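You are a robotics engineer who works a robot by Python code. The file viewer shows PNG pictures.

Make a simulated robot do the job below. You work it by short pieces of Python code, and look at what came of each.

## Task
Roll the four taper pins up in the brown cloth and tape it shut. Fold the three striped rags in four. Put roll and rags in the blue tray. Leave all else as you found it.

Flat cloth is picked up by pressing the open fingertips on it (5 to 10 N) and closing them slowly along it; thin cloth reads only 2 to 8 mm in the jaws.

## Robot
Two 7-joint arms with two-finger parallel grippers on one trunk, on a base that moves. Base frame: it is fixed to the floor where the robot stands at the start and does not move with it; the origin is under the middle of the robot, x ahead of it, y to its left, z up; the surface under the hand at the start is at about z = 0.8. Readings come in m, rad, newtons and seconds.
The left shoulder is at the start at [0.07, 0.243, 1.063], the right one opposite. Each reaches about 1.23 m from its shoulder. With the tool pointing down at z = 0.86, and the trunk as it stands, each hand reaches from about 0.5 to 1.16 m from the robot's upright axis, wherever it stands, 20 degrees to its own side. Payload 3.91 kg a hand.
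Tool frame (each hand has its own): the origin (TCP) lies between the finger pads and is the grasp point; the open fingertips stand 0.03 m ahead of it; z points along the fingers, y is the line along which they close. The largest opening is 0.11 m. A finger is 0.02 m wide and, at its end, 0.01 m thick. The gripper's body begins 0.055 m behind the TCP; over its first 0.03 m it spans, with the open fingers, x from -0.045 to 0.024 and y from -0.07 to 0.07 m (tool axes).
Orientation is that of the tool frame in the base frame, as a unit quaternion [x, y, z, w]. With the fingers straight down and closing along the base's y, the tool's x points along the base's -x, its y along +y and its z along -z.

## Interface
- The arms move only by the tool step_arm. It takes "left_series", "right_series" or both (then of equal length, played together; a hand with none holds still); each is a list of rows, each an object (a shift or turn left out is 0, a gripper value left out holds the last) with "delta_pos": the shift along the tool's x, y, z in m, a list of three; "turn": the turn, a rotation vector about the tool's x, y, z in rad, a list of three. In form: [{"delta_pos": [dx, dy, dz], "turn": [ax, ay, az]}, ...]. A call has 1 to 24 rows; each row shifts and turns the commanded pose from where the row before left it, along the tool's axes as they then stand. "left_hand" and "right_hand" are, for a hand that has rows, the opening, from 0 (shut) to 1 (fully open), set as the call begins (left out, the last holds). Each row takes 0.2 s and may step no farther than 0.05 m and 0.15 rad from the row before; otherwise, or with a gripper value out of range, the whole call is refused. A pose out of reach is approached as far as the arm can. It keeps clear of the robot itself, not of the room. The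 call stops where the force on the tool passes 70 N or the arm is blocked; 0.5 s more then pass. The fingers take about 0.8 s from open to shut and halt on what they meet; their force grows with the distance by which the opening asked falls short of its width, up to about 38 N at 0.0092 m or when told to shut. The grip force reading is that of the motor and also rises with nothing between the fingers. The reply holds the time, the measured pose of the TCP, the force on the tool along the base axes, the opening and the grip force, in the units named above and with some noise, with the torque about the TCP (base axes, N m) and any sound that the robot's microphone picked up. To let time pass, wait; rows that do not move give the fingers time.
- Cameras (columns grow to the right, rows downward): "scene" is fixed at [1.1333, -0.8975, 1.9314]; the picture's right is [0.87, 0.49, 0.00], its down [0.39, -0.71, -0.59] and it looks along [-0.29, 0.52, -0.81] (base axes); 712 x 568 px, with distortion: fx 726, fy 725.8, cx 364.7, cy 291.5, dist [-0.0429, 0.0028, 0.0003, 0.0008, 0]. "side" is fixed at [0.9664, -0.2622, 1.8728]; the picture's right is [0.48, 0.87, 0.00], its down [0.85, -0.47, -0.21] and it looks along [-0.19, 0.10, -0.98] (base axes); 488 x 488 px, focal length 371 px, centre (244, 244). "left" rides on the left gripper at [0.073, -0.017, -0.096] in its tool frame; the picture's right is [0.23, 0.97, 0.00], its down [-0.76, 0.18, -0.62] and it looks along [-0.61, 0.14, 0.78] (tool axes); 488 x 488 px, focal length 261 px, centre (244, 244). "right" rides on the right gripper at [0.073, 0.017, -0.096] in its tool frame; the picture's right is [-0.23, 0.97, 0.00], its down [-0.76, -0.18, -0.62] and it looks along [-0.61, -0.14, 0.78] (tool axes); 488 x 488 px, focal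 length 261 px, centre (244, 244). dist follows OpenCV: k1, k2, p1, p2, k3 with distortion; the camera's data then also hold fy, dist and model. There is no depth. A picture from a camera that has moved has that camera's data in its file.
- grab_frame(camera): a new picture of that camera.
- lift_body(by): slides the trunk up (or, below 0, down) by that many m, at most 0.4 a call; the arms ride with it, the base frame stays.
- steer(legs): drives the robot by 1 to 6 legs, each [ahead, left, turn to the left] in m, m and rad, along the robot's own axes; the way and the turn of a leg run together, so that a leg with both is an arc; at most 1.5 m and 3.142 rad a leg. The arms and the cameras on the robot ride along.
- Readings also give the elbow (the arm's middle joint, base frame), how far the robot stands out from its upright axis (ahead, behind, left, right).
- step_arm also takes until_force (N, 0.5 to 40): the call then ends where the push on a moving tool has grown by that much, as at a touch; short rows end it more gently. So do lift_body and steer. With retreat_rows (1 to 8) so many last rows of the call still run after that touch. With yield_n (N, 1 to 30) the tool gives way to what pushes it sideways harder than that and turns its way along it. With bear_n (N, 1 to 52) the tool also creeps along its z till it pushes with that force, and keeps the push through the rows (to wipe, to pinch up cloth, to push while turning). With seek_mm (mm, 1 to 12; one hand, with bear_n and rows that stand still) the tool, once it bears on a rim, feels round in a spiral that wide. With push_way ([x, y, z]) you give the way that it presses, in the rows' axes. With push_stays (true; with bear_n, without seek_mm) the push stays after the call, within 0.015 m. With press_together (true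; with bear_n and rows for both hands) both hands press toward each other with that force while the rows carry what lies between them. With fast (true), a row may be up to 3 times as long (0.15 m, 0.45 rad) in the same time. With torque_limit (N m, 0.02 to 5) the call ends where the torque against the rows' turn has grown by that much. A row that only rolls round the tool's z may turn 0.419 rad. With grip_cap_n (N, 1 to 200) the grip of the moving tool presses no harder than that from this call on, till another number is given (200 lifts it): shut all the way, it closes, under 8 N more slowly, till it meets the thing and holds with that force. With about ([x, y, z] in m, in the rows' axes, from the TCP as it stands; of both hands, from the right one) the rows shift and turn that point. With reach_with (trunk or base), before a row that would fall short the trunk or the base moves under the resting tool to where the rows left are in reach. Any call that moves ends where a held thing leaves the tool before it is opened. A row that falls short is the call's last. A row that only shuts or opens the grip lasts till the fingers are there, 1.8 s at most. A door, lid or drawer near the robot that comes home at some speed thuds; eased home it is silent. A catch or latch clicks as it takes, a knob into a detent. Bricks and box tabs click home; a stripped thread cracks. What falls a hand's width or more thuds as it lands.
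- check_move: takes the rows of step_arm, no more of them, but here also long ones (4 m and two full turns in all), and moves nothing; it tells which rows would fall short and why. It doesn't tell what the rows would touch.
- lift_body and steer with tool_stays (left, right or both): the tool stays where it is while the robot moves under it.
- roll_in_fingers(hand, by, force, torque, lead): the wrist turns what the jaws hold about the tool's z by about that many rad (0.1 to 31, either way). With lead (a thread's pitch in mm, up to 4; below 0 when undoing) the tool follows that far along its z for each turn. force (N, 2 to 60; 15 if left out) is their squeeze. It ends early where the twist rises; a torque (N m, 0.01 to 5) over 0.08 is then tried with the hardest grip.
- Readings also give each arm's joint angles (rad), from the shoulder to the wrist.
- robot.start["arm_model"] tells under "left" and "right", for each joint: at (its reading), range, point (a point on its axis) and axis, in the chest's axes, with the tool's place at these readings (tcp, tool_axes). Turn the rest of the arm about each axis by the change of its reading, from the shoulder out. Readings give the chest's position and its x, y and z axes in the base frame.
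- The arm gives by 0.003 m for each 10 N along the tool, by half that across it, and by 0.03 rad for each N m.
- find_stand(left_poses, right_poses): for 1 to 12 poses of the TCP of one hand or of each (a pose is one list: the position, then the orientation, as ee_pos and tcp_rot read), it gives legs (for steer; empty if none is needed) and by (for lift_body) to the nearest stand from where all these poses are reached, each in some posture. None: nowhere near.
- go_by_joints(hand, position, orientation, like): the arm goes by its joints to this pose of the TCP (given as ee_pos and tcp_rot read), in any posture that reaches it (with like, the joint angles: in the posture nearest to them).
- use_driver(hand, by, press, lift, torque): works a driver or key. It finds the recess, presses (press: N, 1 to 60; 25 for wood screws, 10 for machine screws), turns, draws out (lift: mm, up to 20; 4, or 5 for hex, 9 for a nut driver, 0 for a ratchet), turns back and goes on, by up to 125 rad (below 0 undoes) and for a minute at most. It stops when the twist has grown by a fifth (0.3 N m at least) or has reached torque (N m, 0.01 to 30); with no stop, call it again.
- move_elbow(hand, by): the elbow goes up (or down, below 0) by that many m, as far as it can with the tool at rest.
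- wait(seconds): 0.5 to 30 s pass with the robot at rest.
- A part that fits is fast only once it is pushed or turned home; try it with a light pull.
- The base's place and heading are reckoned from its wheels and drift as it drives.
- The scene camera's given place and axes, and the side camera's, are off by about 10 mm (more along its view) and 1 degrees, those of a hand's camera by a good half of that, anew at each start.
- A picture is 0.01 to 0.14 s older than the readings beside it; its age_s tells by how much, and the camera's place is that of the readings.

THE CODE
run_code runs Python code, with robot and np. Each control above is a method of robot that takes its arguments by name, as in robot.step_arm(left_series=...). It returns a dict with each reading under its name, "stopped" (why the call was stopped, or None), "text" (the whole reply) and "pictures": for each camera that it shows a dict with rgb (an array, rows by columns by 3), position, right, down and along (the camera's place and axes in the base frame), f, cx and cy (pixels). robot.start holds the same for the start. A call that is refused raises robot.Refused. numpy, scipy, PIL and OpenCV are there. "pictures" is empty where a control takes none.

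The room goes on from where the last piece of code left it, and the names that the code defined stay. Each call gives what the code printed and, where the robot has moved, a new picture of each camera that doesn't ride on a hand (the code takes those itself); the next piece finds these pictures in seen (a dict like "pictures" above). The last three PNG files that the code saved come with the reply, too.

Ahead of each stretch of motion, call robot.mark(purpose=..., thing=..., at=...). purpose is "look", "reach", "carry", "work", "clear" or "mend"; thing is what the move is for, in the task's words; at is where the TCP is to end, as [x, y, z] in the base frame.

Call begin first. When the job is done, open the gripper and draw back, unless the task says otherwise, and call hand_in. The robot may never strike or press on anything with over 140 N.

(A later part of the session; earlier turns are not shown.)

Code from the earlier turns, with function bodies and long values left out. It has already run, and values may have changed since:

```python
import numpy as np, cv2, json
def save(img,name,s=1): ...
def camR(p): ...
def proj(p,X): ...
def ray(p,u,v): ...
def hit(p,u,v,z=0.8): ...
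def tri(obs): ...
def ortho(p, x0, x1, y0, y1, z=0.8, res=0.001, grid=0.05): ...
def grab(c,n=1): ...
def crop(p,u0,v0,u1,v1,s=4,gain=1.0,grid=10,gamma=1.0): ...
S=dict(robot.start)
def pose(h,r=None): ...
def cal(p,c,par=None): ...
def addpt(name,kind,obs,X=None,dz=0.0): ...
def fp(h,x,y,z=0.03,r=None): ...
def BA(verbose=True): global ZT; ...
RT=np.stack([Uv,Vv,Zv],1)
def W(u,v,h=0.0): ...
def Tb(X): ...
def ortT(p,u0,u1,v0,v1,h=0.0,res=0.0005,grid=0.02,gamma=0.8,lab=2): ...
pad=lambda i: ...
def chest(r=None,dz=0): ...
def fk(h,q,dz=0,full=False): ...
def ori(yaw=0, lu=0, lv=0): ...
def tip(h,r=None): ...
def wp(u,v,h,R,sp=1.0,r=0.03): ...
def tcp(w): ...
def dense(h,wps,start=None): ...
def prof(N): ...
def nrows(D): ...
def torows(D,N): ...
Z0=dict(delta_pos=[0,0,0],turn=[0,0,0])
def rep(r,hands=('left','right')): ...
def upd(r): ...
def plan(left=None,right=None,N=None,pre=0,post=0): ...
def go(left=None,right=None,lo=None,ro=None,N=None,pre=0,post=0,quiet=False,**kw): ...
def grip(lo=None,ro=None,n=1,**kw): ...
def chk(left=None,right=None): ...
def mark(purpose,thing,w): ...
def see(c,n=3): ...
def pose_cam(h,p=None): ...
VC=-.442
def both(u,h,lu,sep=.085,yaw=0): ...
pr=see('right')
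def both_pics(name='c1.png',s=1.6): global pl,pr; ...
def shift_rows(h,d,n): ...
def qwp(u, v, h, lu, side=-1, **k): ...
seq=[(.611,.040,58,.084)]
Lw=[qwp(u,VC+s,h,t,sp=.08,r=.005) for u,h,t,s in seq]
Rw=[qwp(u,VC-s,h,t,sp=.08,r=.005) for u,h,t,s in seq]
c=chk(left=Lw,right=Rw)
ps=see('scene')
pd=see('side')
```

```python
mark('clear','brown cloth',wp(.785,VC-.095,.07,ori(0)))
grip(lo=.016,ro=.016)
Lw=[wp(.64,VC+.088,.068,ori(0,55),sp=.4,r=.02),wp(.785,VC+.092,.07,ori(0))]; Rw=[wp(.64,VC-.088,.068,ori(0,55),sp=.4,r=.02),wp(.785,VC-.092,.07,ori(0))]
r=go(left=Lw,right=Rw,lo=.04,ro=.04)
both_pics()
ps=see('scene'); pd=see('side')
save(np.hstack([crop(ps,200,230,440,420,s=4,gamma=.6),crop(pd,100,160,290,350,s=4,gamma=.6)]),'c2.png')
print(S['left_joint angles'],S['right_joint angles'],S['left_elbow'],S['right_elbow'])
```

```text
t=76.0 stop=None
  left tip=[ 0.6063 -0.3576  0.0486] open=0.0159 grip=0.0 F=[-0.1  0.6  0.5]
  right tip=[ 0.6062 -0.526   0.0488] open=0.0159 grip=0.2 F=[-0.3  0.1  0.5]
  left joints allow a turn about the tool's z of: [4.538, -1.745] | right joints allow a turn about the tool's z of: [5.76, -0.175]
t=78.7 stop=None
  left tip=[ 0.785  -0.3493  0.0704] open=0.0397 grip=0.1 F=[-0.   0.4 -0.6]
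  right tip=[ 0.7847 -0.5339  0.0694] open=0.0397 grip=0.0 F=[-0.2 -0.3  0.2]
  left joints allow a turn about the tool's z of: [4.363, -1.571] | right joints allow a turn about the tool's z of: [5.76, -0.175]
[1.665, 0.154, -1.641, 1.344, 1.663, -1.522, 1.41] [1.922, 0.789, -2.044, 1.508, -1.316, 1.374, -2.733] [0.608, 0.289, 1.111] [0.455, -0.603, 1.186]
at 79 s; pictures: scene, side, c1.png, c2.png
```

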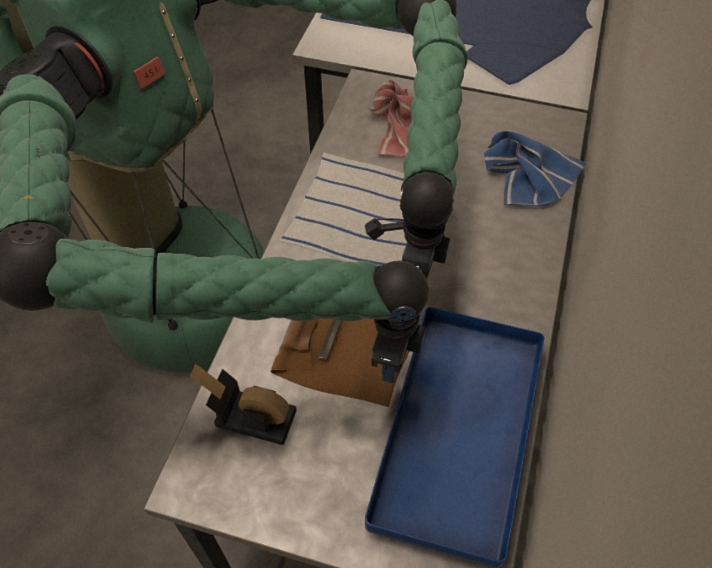

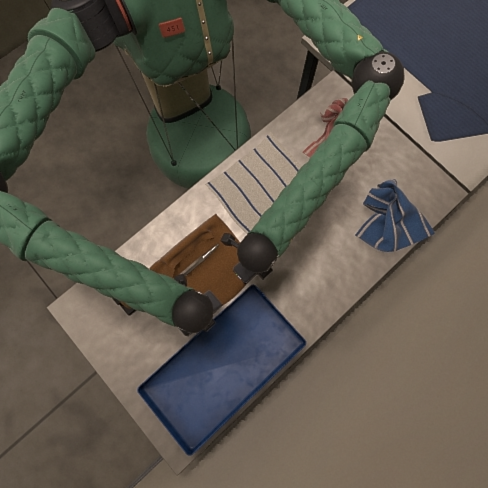

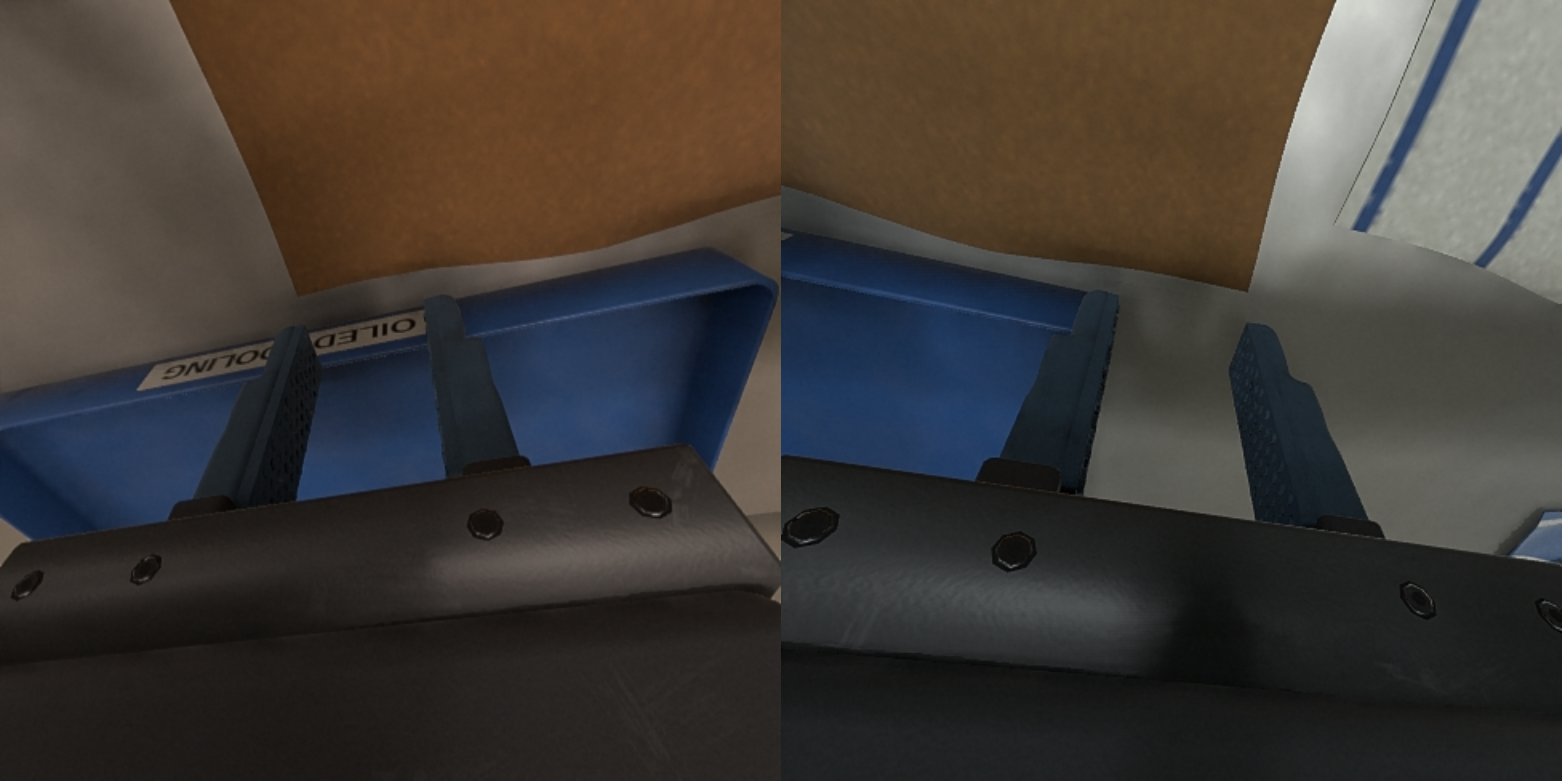

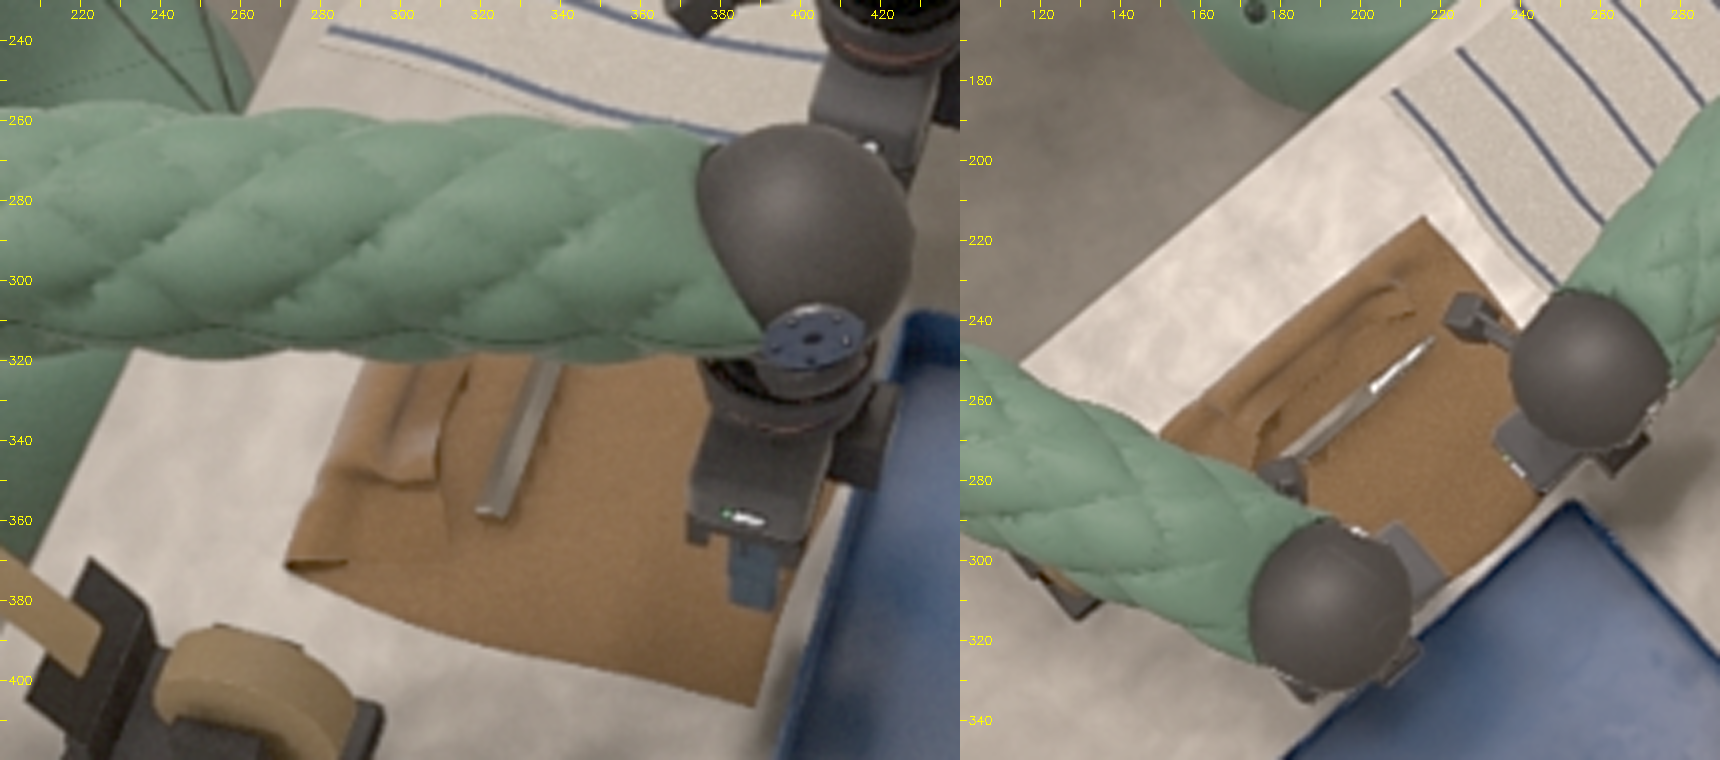

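```python
ps=see('scene',6); pd=see('side',6)
save(np.hstack([ortT(ps,.53,.81,-.60,-.29,h=.012,res=.00035,grid=.01,gamma=.7),ortT(pd,.53,.81,-.60,-.29,h=.012,res=.00035,grid=.01,gamma=.7)]),'c1.png')
save(np.hstack([crop(ps,262,315,352,385,s=10,gamma=.6),crop(pd,145,205,235,275,s=10,gamma=.6)]),'c2.png')
```

```text
at 79 s; pictures: c1.png, c2.png
```

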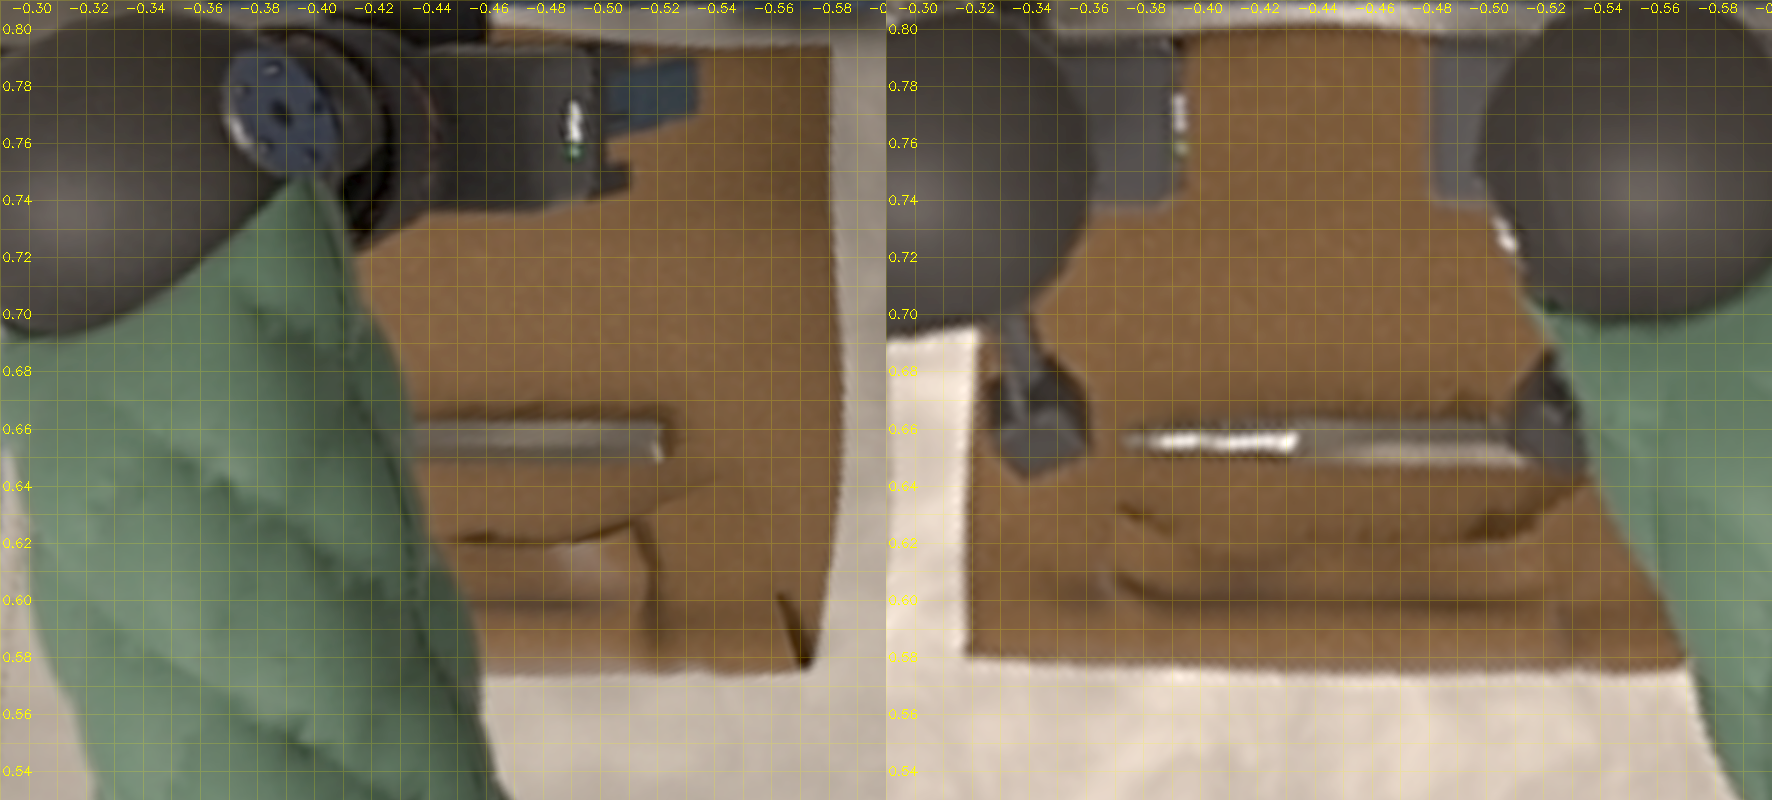

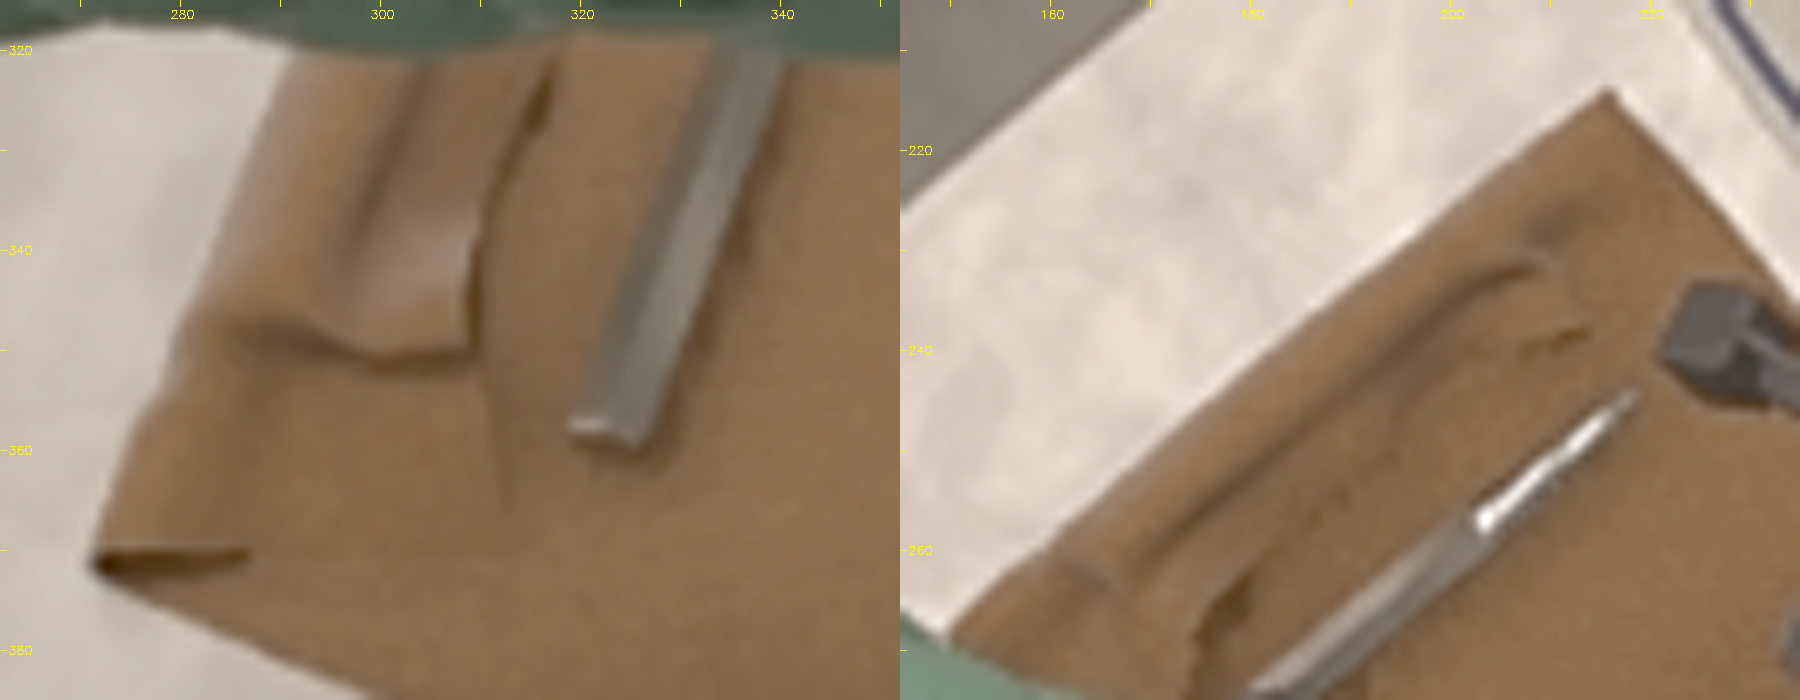

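```python
wl=wp(.655,-.455,.055,ori(-90)); wr=wp(.785,-.59,.075,ori(0))
a=plan(left=[wp(.67,-.43,.07,ori(-75),r=.02),wl]); n=len(a['left_series'])
b=plan(right=[wr],N=5,post=n-5)
c=robot.check_move(**a,**b); print(n,c['text'])
if 'every row' in c['text']:
    mark('mend','taper pins',wl)
    r=upd(robot.step_arm(**a,**b,left_hand=.034/.11)); rep(r)
pl=see('left',5)
save(crop(pl,0,0,488,340,s=3,gamma=.6,grid=0),'c1.png')
save(ortT(pl,.54,.70,-.58,-.32,h=.012,res=.00025,grid=.01,gamma=.6),'c2.png')
```

```text
13 every row is in reach
t=81.8 stop=None
  left tip=[ 0.6549 -0.4551  0.0542] open=0.0338 grip=0.0 F=[ 0.3  0.  -0.5]
  right tip=[ 0.7853 -0.5901  0.0747] open=0.0397 grip=0.0 F=[-0.7 -0.3  0.2]
  left joints allow a turn about the tool's z of: [2.967, -2.967] | right joints allow a turn about the tool's z of: [5.934, -0.175]
at 82 s; pictures: scene, side, c1.png, c2.png
```

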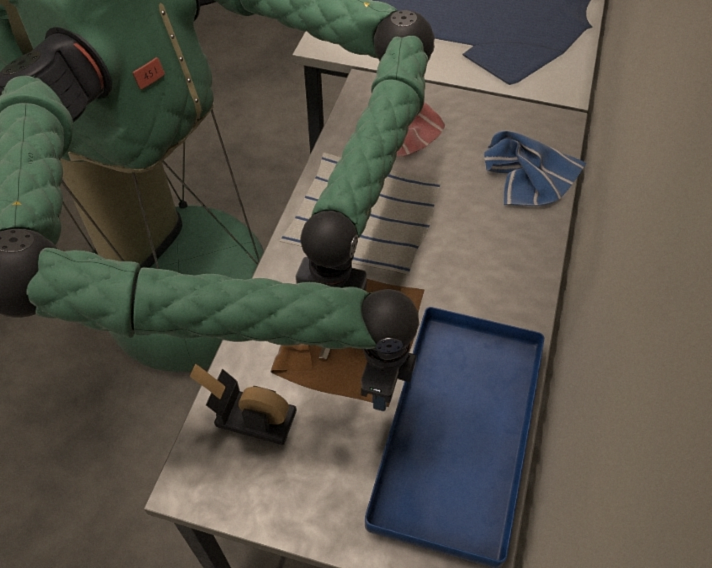

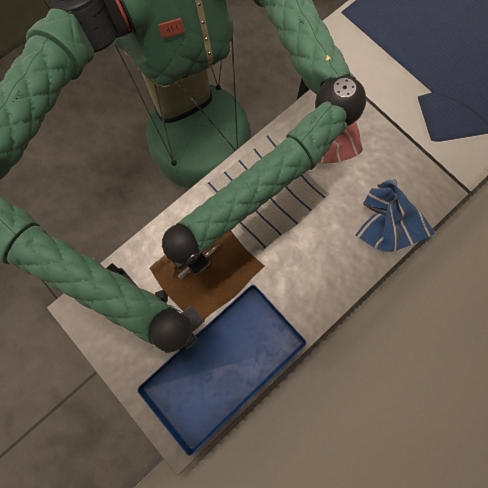

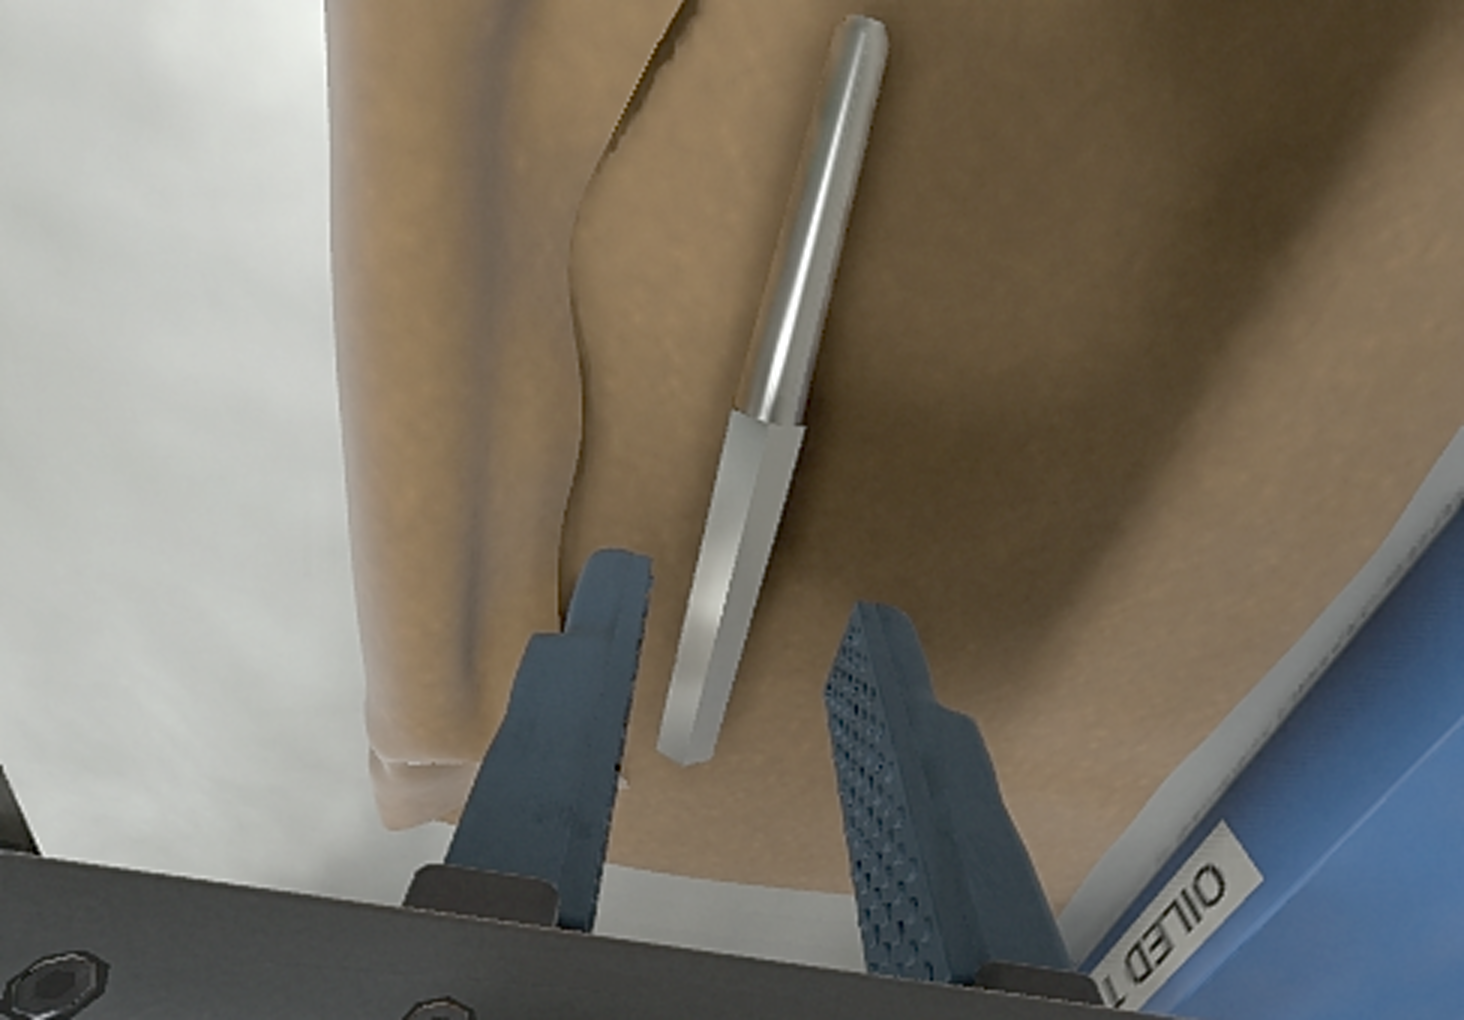

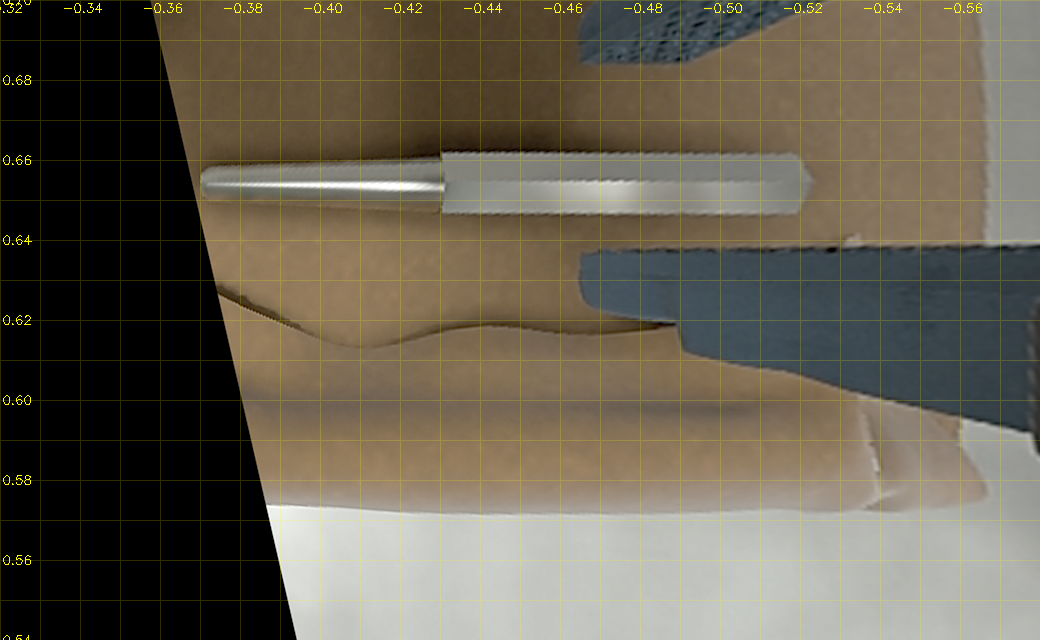

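```python
pl_hi=pl
wl=wp(.6545,-.455,.0125,ori(-90),sp=.4)
mark('mend','taper pins',wl)
r=go(left=[wl],until_force=5)
pl_lo=see('left',5)
if not r['stopped']: grip(lo=0,grip_cap_n=200)
pl=see('left',5)
save(np.hstack([crop(pl_lo,0,0,300,340,s=2.6,gamma=.6,grid=10),crop(pl,0,0,300,340,s=2.6,gamma=.6,grid=10)]),'c1.png')
save(np.vstack([np.hstack([ortT(p,.56,.64,-.56,-.38,h=hh,res=.00025,grid=.01,gamma=.6) for p in (pl_hi,pl_lo)]) for hh in (.012,.02,.034)]),'c2.png')
```

```text
t=84.0 stop=None
  left tip=[ 0.6541 -0.4556  0.0125] open=0.0338 grip=0.0 F=[-0.2  0.3 -0.2]
  left joints allow a turn about the tool's z of: [2.967, -2.967]
t=84.8 stop=None
  left tip=[ 0.6547 -0.4556  0.0181] open=0.0000 grip=29.3 F=[-1.3  2.  13.3]
  left joints allow a turn about the tool's z of: [2.967, -2.967]
at 85 s; pictures: scene, side, c1.png, c2.png
```

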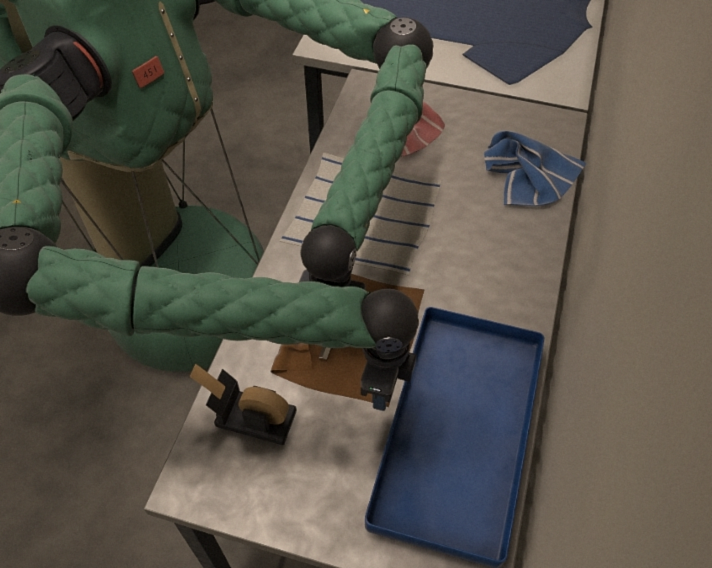

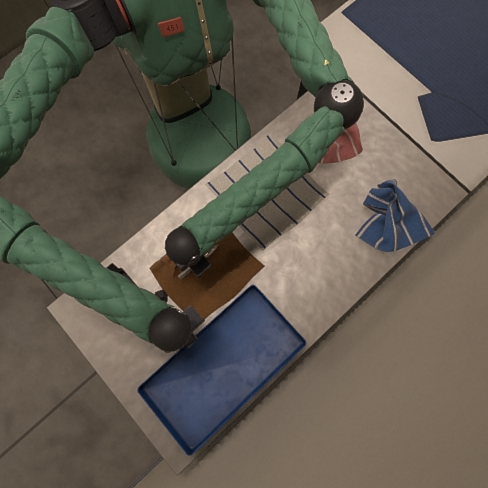

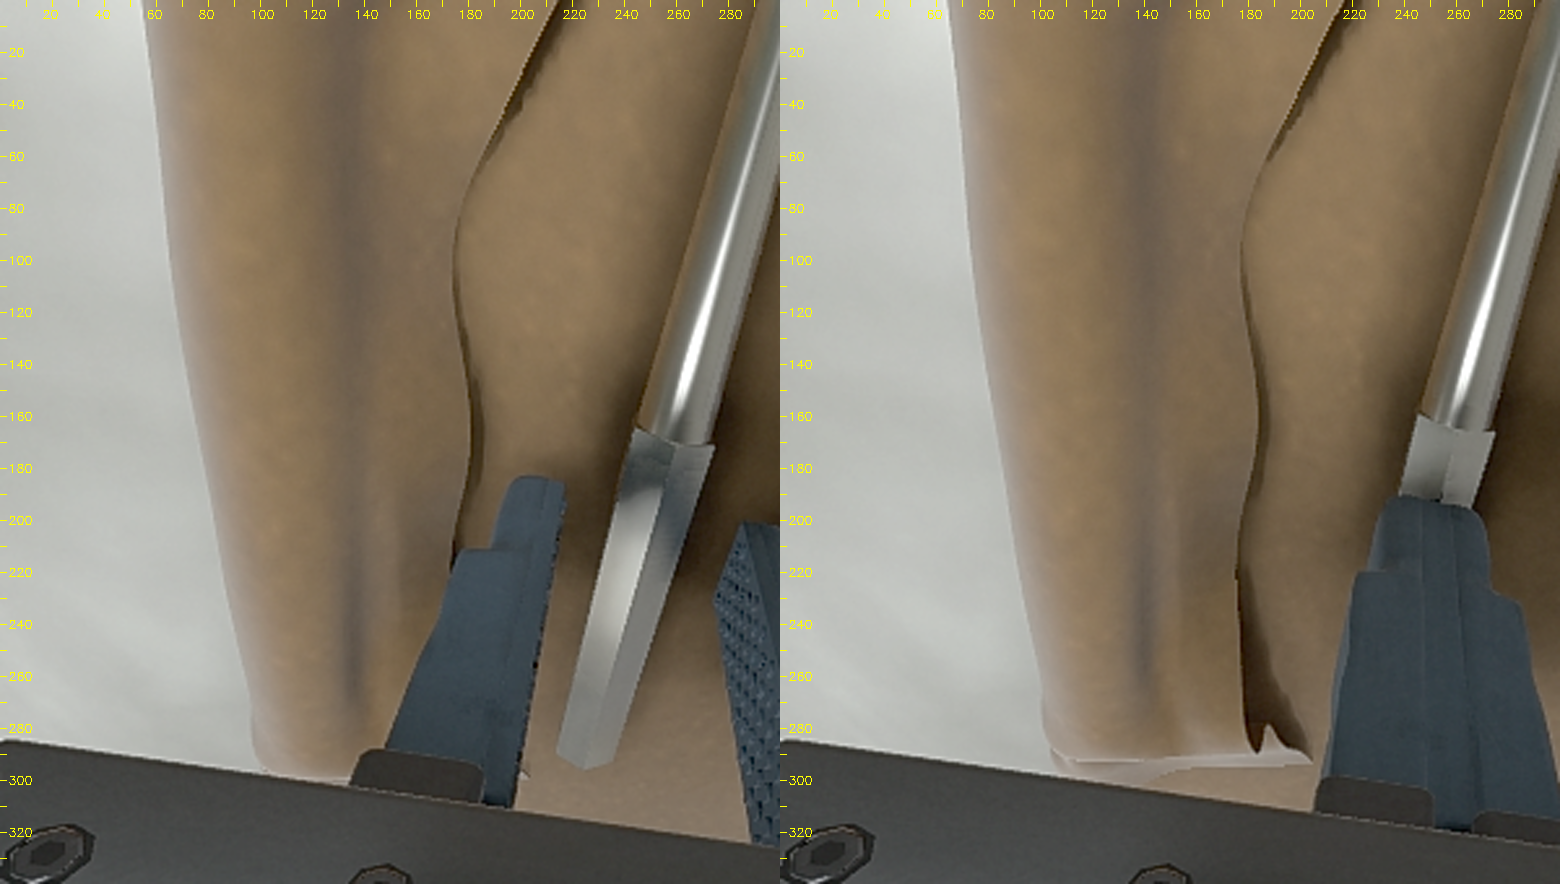

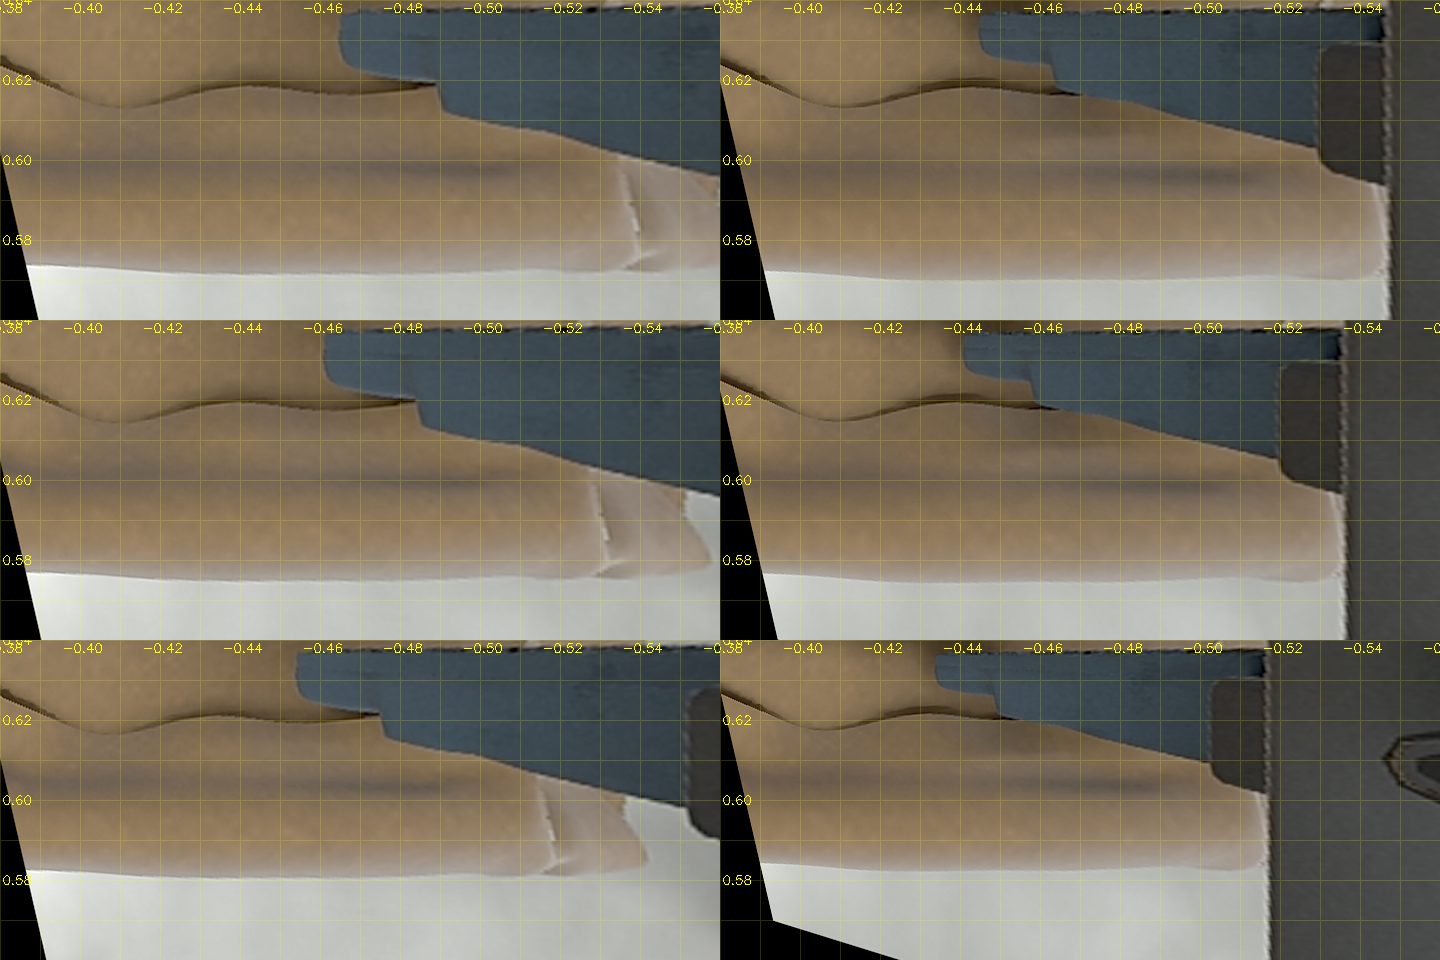

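```python
wl=wp(.787,VC+.086,.022,ori(0)); wr=wp(.787,VC-.086,.018,ori(0))
a=plan(left=[wp(.655,-.455,.07,ori(-90),sp=.7,r=.02),wp(.775,VC+.086,.07,ori(-8),r=.02),wl]); n=len(a['left_series'])
b=plan(right=[wp(.787,VC-.088,.06,ori(0),r=.015),wr],N=6,pre=n-6)
c=robot.check_move(**a,**b); print(n,c['text'])
if 'every row' in c['text']:
    mark('reach','brown cloth',wl)
    r=upd(robot.step_arm(**a,**b,right_hand=.03/.11)); rep(r)
both_pics()
save(np.hstack([ortT(pl,.70,.84,-.46,-.28,h=.004,res=.00025,grid=.01),ortT(pr,.70,.84,-.61,-.43,h=.004,res=.00025,grid=.01)]),'c2.png')
```

```text
14 every row is in reach
t=88.7 stop=None
  left tip=[ 0.7865 -0.3552  0.0159] open=0.0000 grip=30.0 F=[ 0.2  0.3 -0.3]
  right tip=[ 0.7877 -0.5279  0.0181] open=0.0294 grip=0.0 F=[-0.8  0.3  0. ]
  left joints allow a turn about the tool's z of: [4.363, -1.571] | right joints allow a turn about the tool's z of: [5.76, -0.175]
at 89 s; pictures: scene, side, c1.png, c2.png
```

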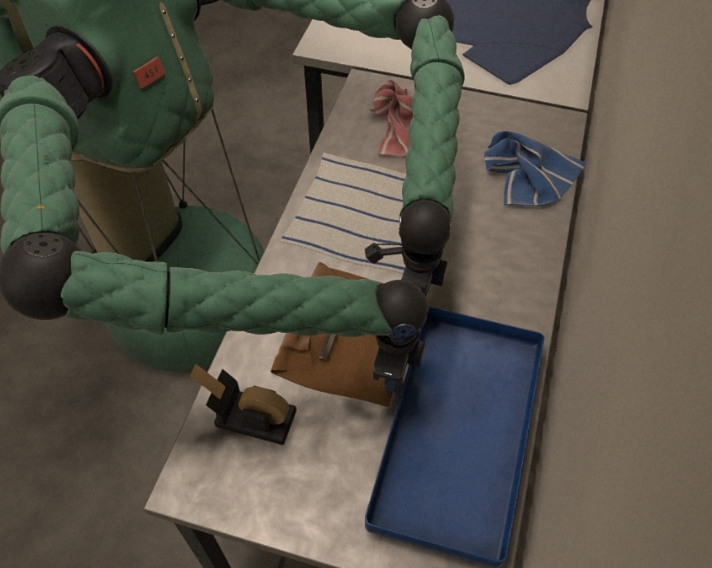

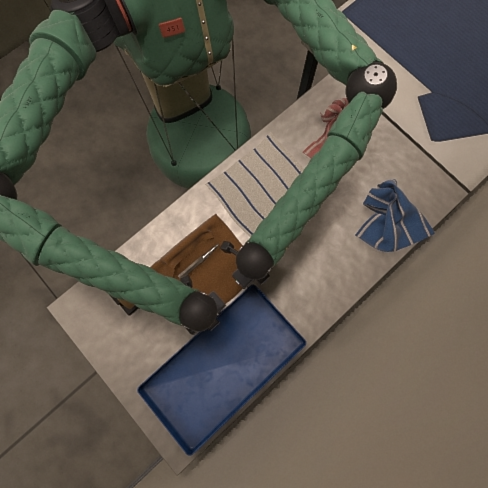

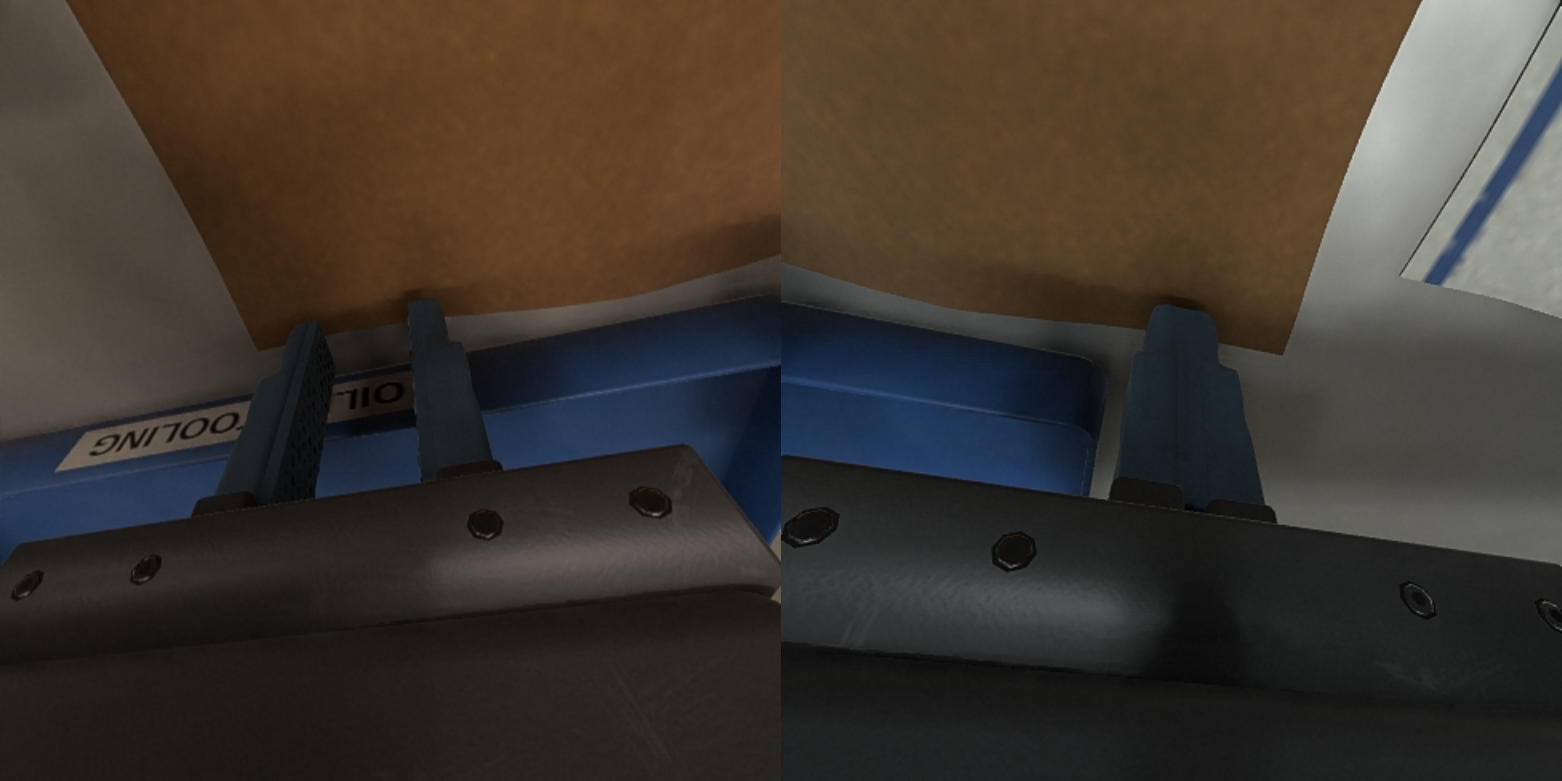

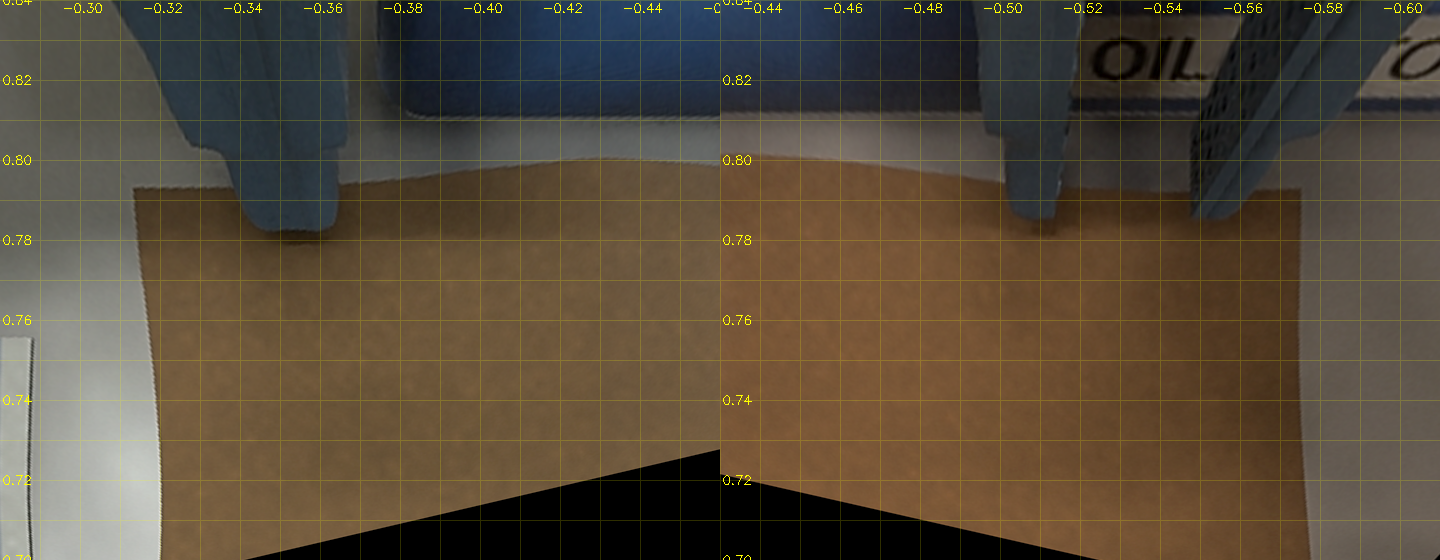

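```python
def pinch(hands,shifts=None,n=14,force=6,cap=7.5):
    r=upd(robot.step_arm(**{h+'_series':[Z0]*3 for h in hands},bear_n=force))
    a={h+'_series':shift_rows(h,(shifts or {}).get(h,[0,0,0]),n) for h in hands}
    r=upd(robot.step_arm(**a,**{h+'_hand':0 for h in hands},bear_n=force,grip_cap_n=cap)); rep(r,hands); return r
wl=wp(.788,VC+.086,.0042,ori(0),sp=.2); wr=wp(.788,VC-.086,.0042,ori(0),sp=.2)
mark('reach','brown cloth',wr)
go(left=[wl],right=[wr],lo=.03,pre=1)
pinch(['left','right'],{'left':[0,-.006,0],'right':[0,.006,0]})
both_pics()
```

```text
t=90.3 stop=None
  left tip=[ 0.788  -0.3556  0.0044] open=0.0300 grip=0.1 F=[0.  0.1 0.4]
  right tip=[ 0.7882 -0.5283  0.0045] open=0.0294 grip=0.2 F=[-0.8  0.4  1.4]
  left joints allow a turn about the tool's z of: [4.363, -1.571] | right joints allow a turn about the tool's z of: [5.76, -0.175]
t=98.9 stop=None
  left tip=[ 0.7881 -0.3609  0.0041] open=0.0000 grip=0.5 F=[-0.4  1.7  6.5]
  right tip=[ 0.7879 -0.5223  0.0044] open=0.0019 grip=9.5 F=[-0.  -0.5  5.3]
  left joints allow a turn about the tool's z of: [4.363, -1.571] | right joints allow a turn about the tool's z of: [5.76, -0.175]
at 99 s; pictures: scene, side, c1.png
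```

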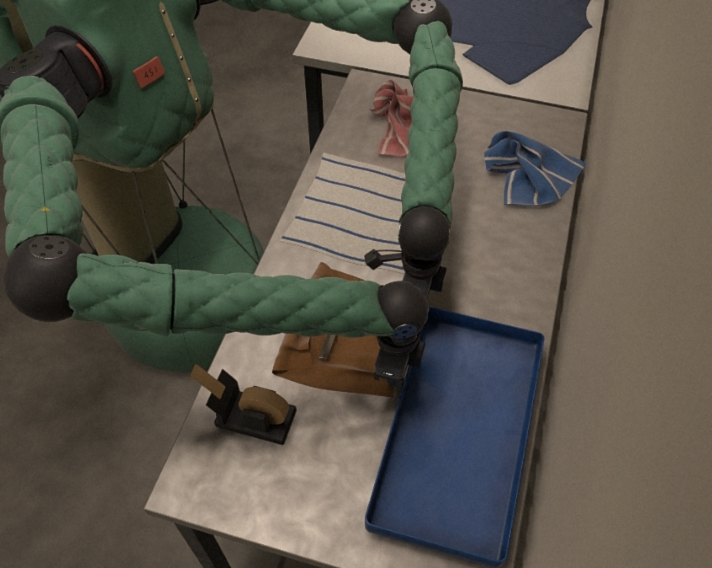

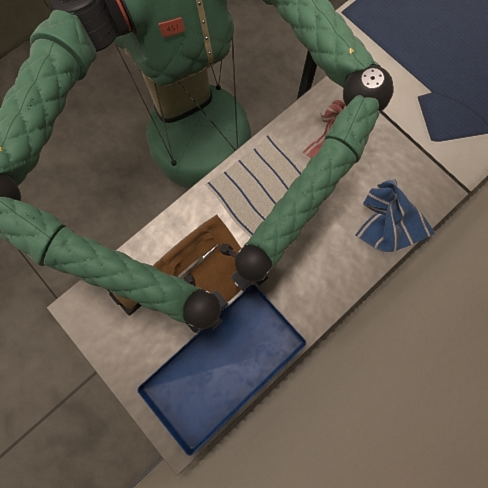

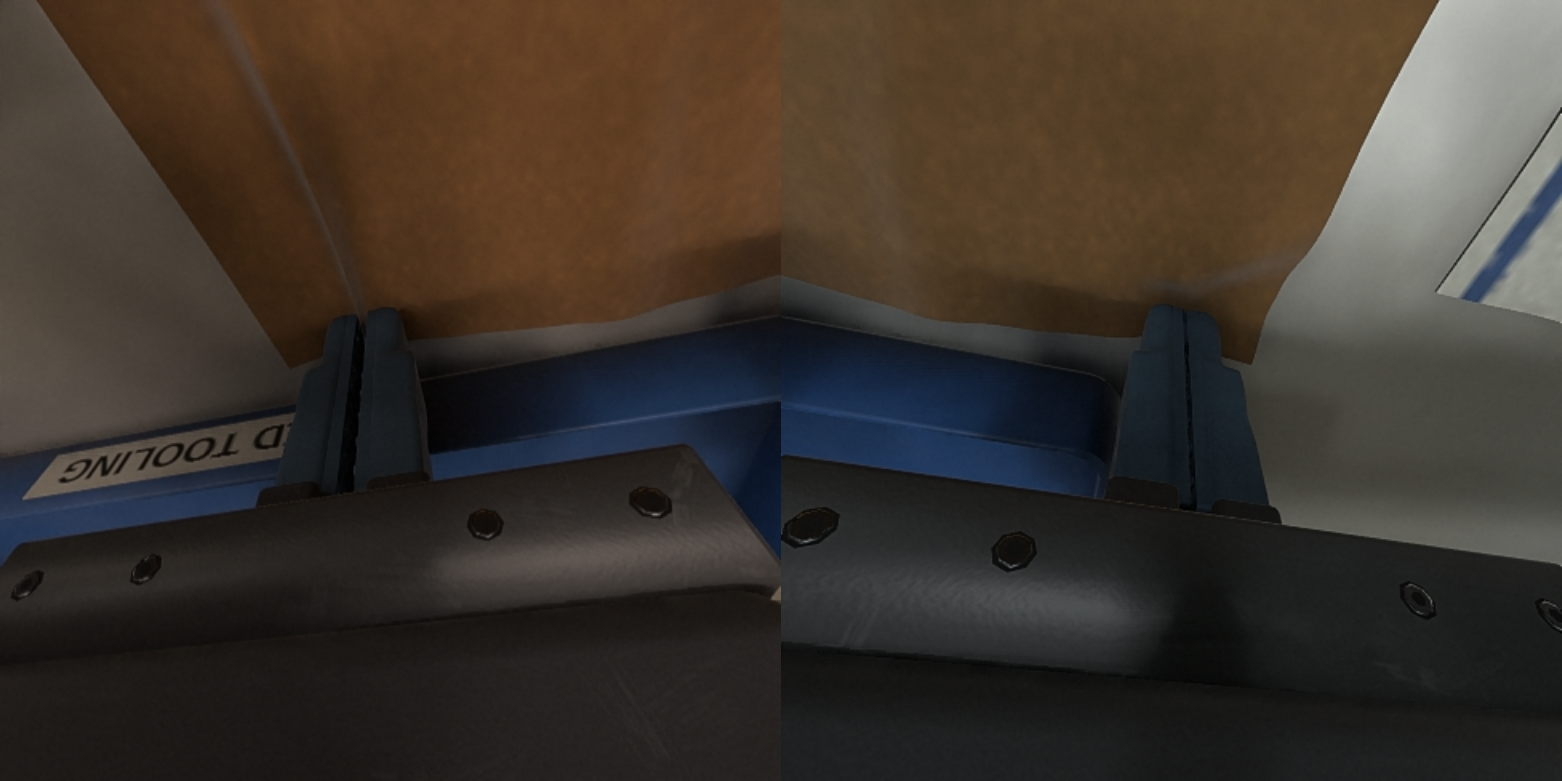

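```python
def tq(h,r=None):
    r=r or S; P,R=pose(h,r); F_=R.inv().apply(r[h+'_ft_force']); T_=R.inv().apply(r[h+'_ft_torque'])
    Tt=T_-np.cross([0,0,.03],F_)   # about the fingertips' middle
    z=RT.T@R.apply([0,0,1]); y=RT.T@R.apply([0,1,0])
    print(h,'F tool',F_.round(1),'T about tips',Tt.round(3),'centre of push y=%.4f x=%.4f'%(Tt[0]/F_[2],-Tt[1]/F_[2]),'y axis rise %.4f'%y[2],'z',z.round(4))
    return F_,Tt
tq('left'); tq('right')
mark('mend','brown cloth',wp(.788,-.361,.004,ori(0)))
r=upd(robot.step_arm(left_series=[Z0]*6,left_hand=.04/.11,bear_n=8,grip_cap_n=30)); rep(r); tq('left')
both_pics()
```

```text
left F tool [ 0.4  1.7 -6.5] T about tips [ 0.07  -0.049 -0.02 ] centre of push y=-0.0108 x=-0.0075 y axis rise -0.0042 z [ 0.0015 -0.0042 -1.    ]
right F tool [ 0.  -0.5 -5.3] T about tips [ 0.041 -0.028  0.   ] centre of push y=-0.0078 x=-0.0053 y axis rise -0.0062 z [ 0.0013 -0.0062 -1.    ]
t=100.8 stop=None
  left tip=[ 0.7878 -0.3621  0.0041] open=0.0394 grip=0.1 F=[-0.7 -2.5  8. ]
  right tip=[ 0.7877 -0.5219  0.0044] open=0.0022 grip=9.8 F=[-0.1  0.7  6.3]
  left joints allow a turn about the tool's z of: [4.363, -1.571]
left F tool [ 0.7 -2.5 -8. ] T about tips [-0.175 -0.034 -0.04 ] centre of push y=0.0219 x=-0.0042 y axis rise -0.0020 z [-2.e-04 -2.e-03 -1.e+00]
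at 101 s; pictures: scene, side, c1.png
```

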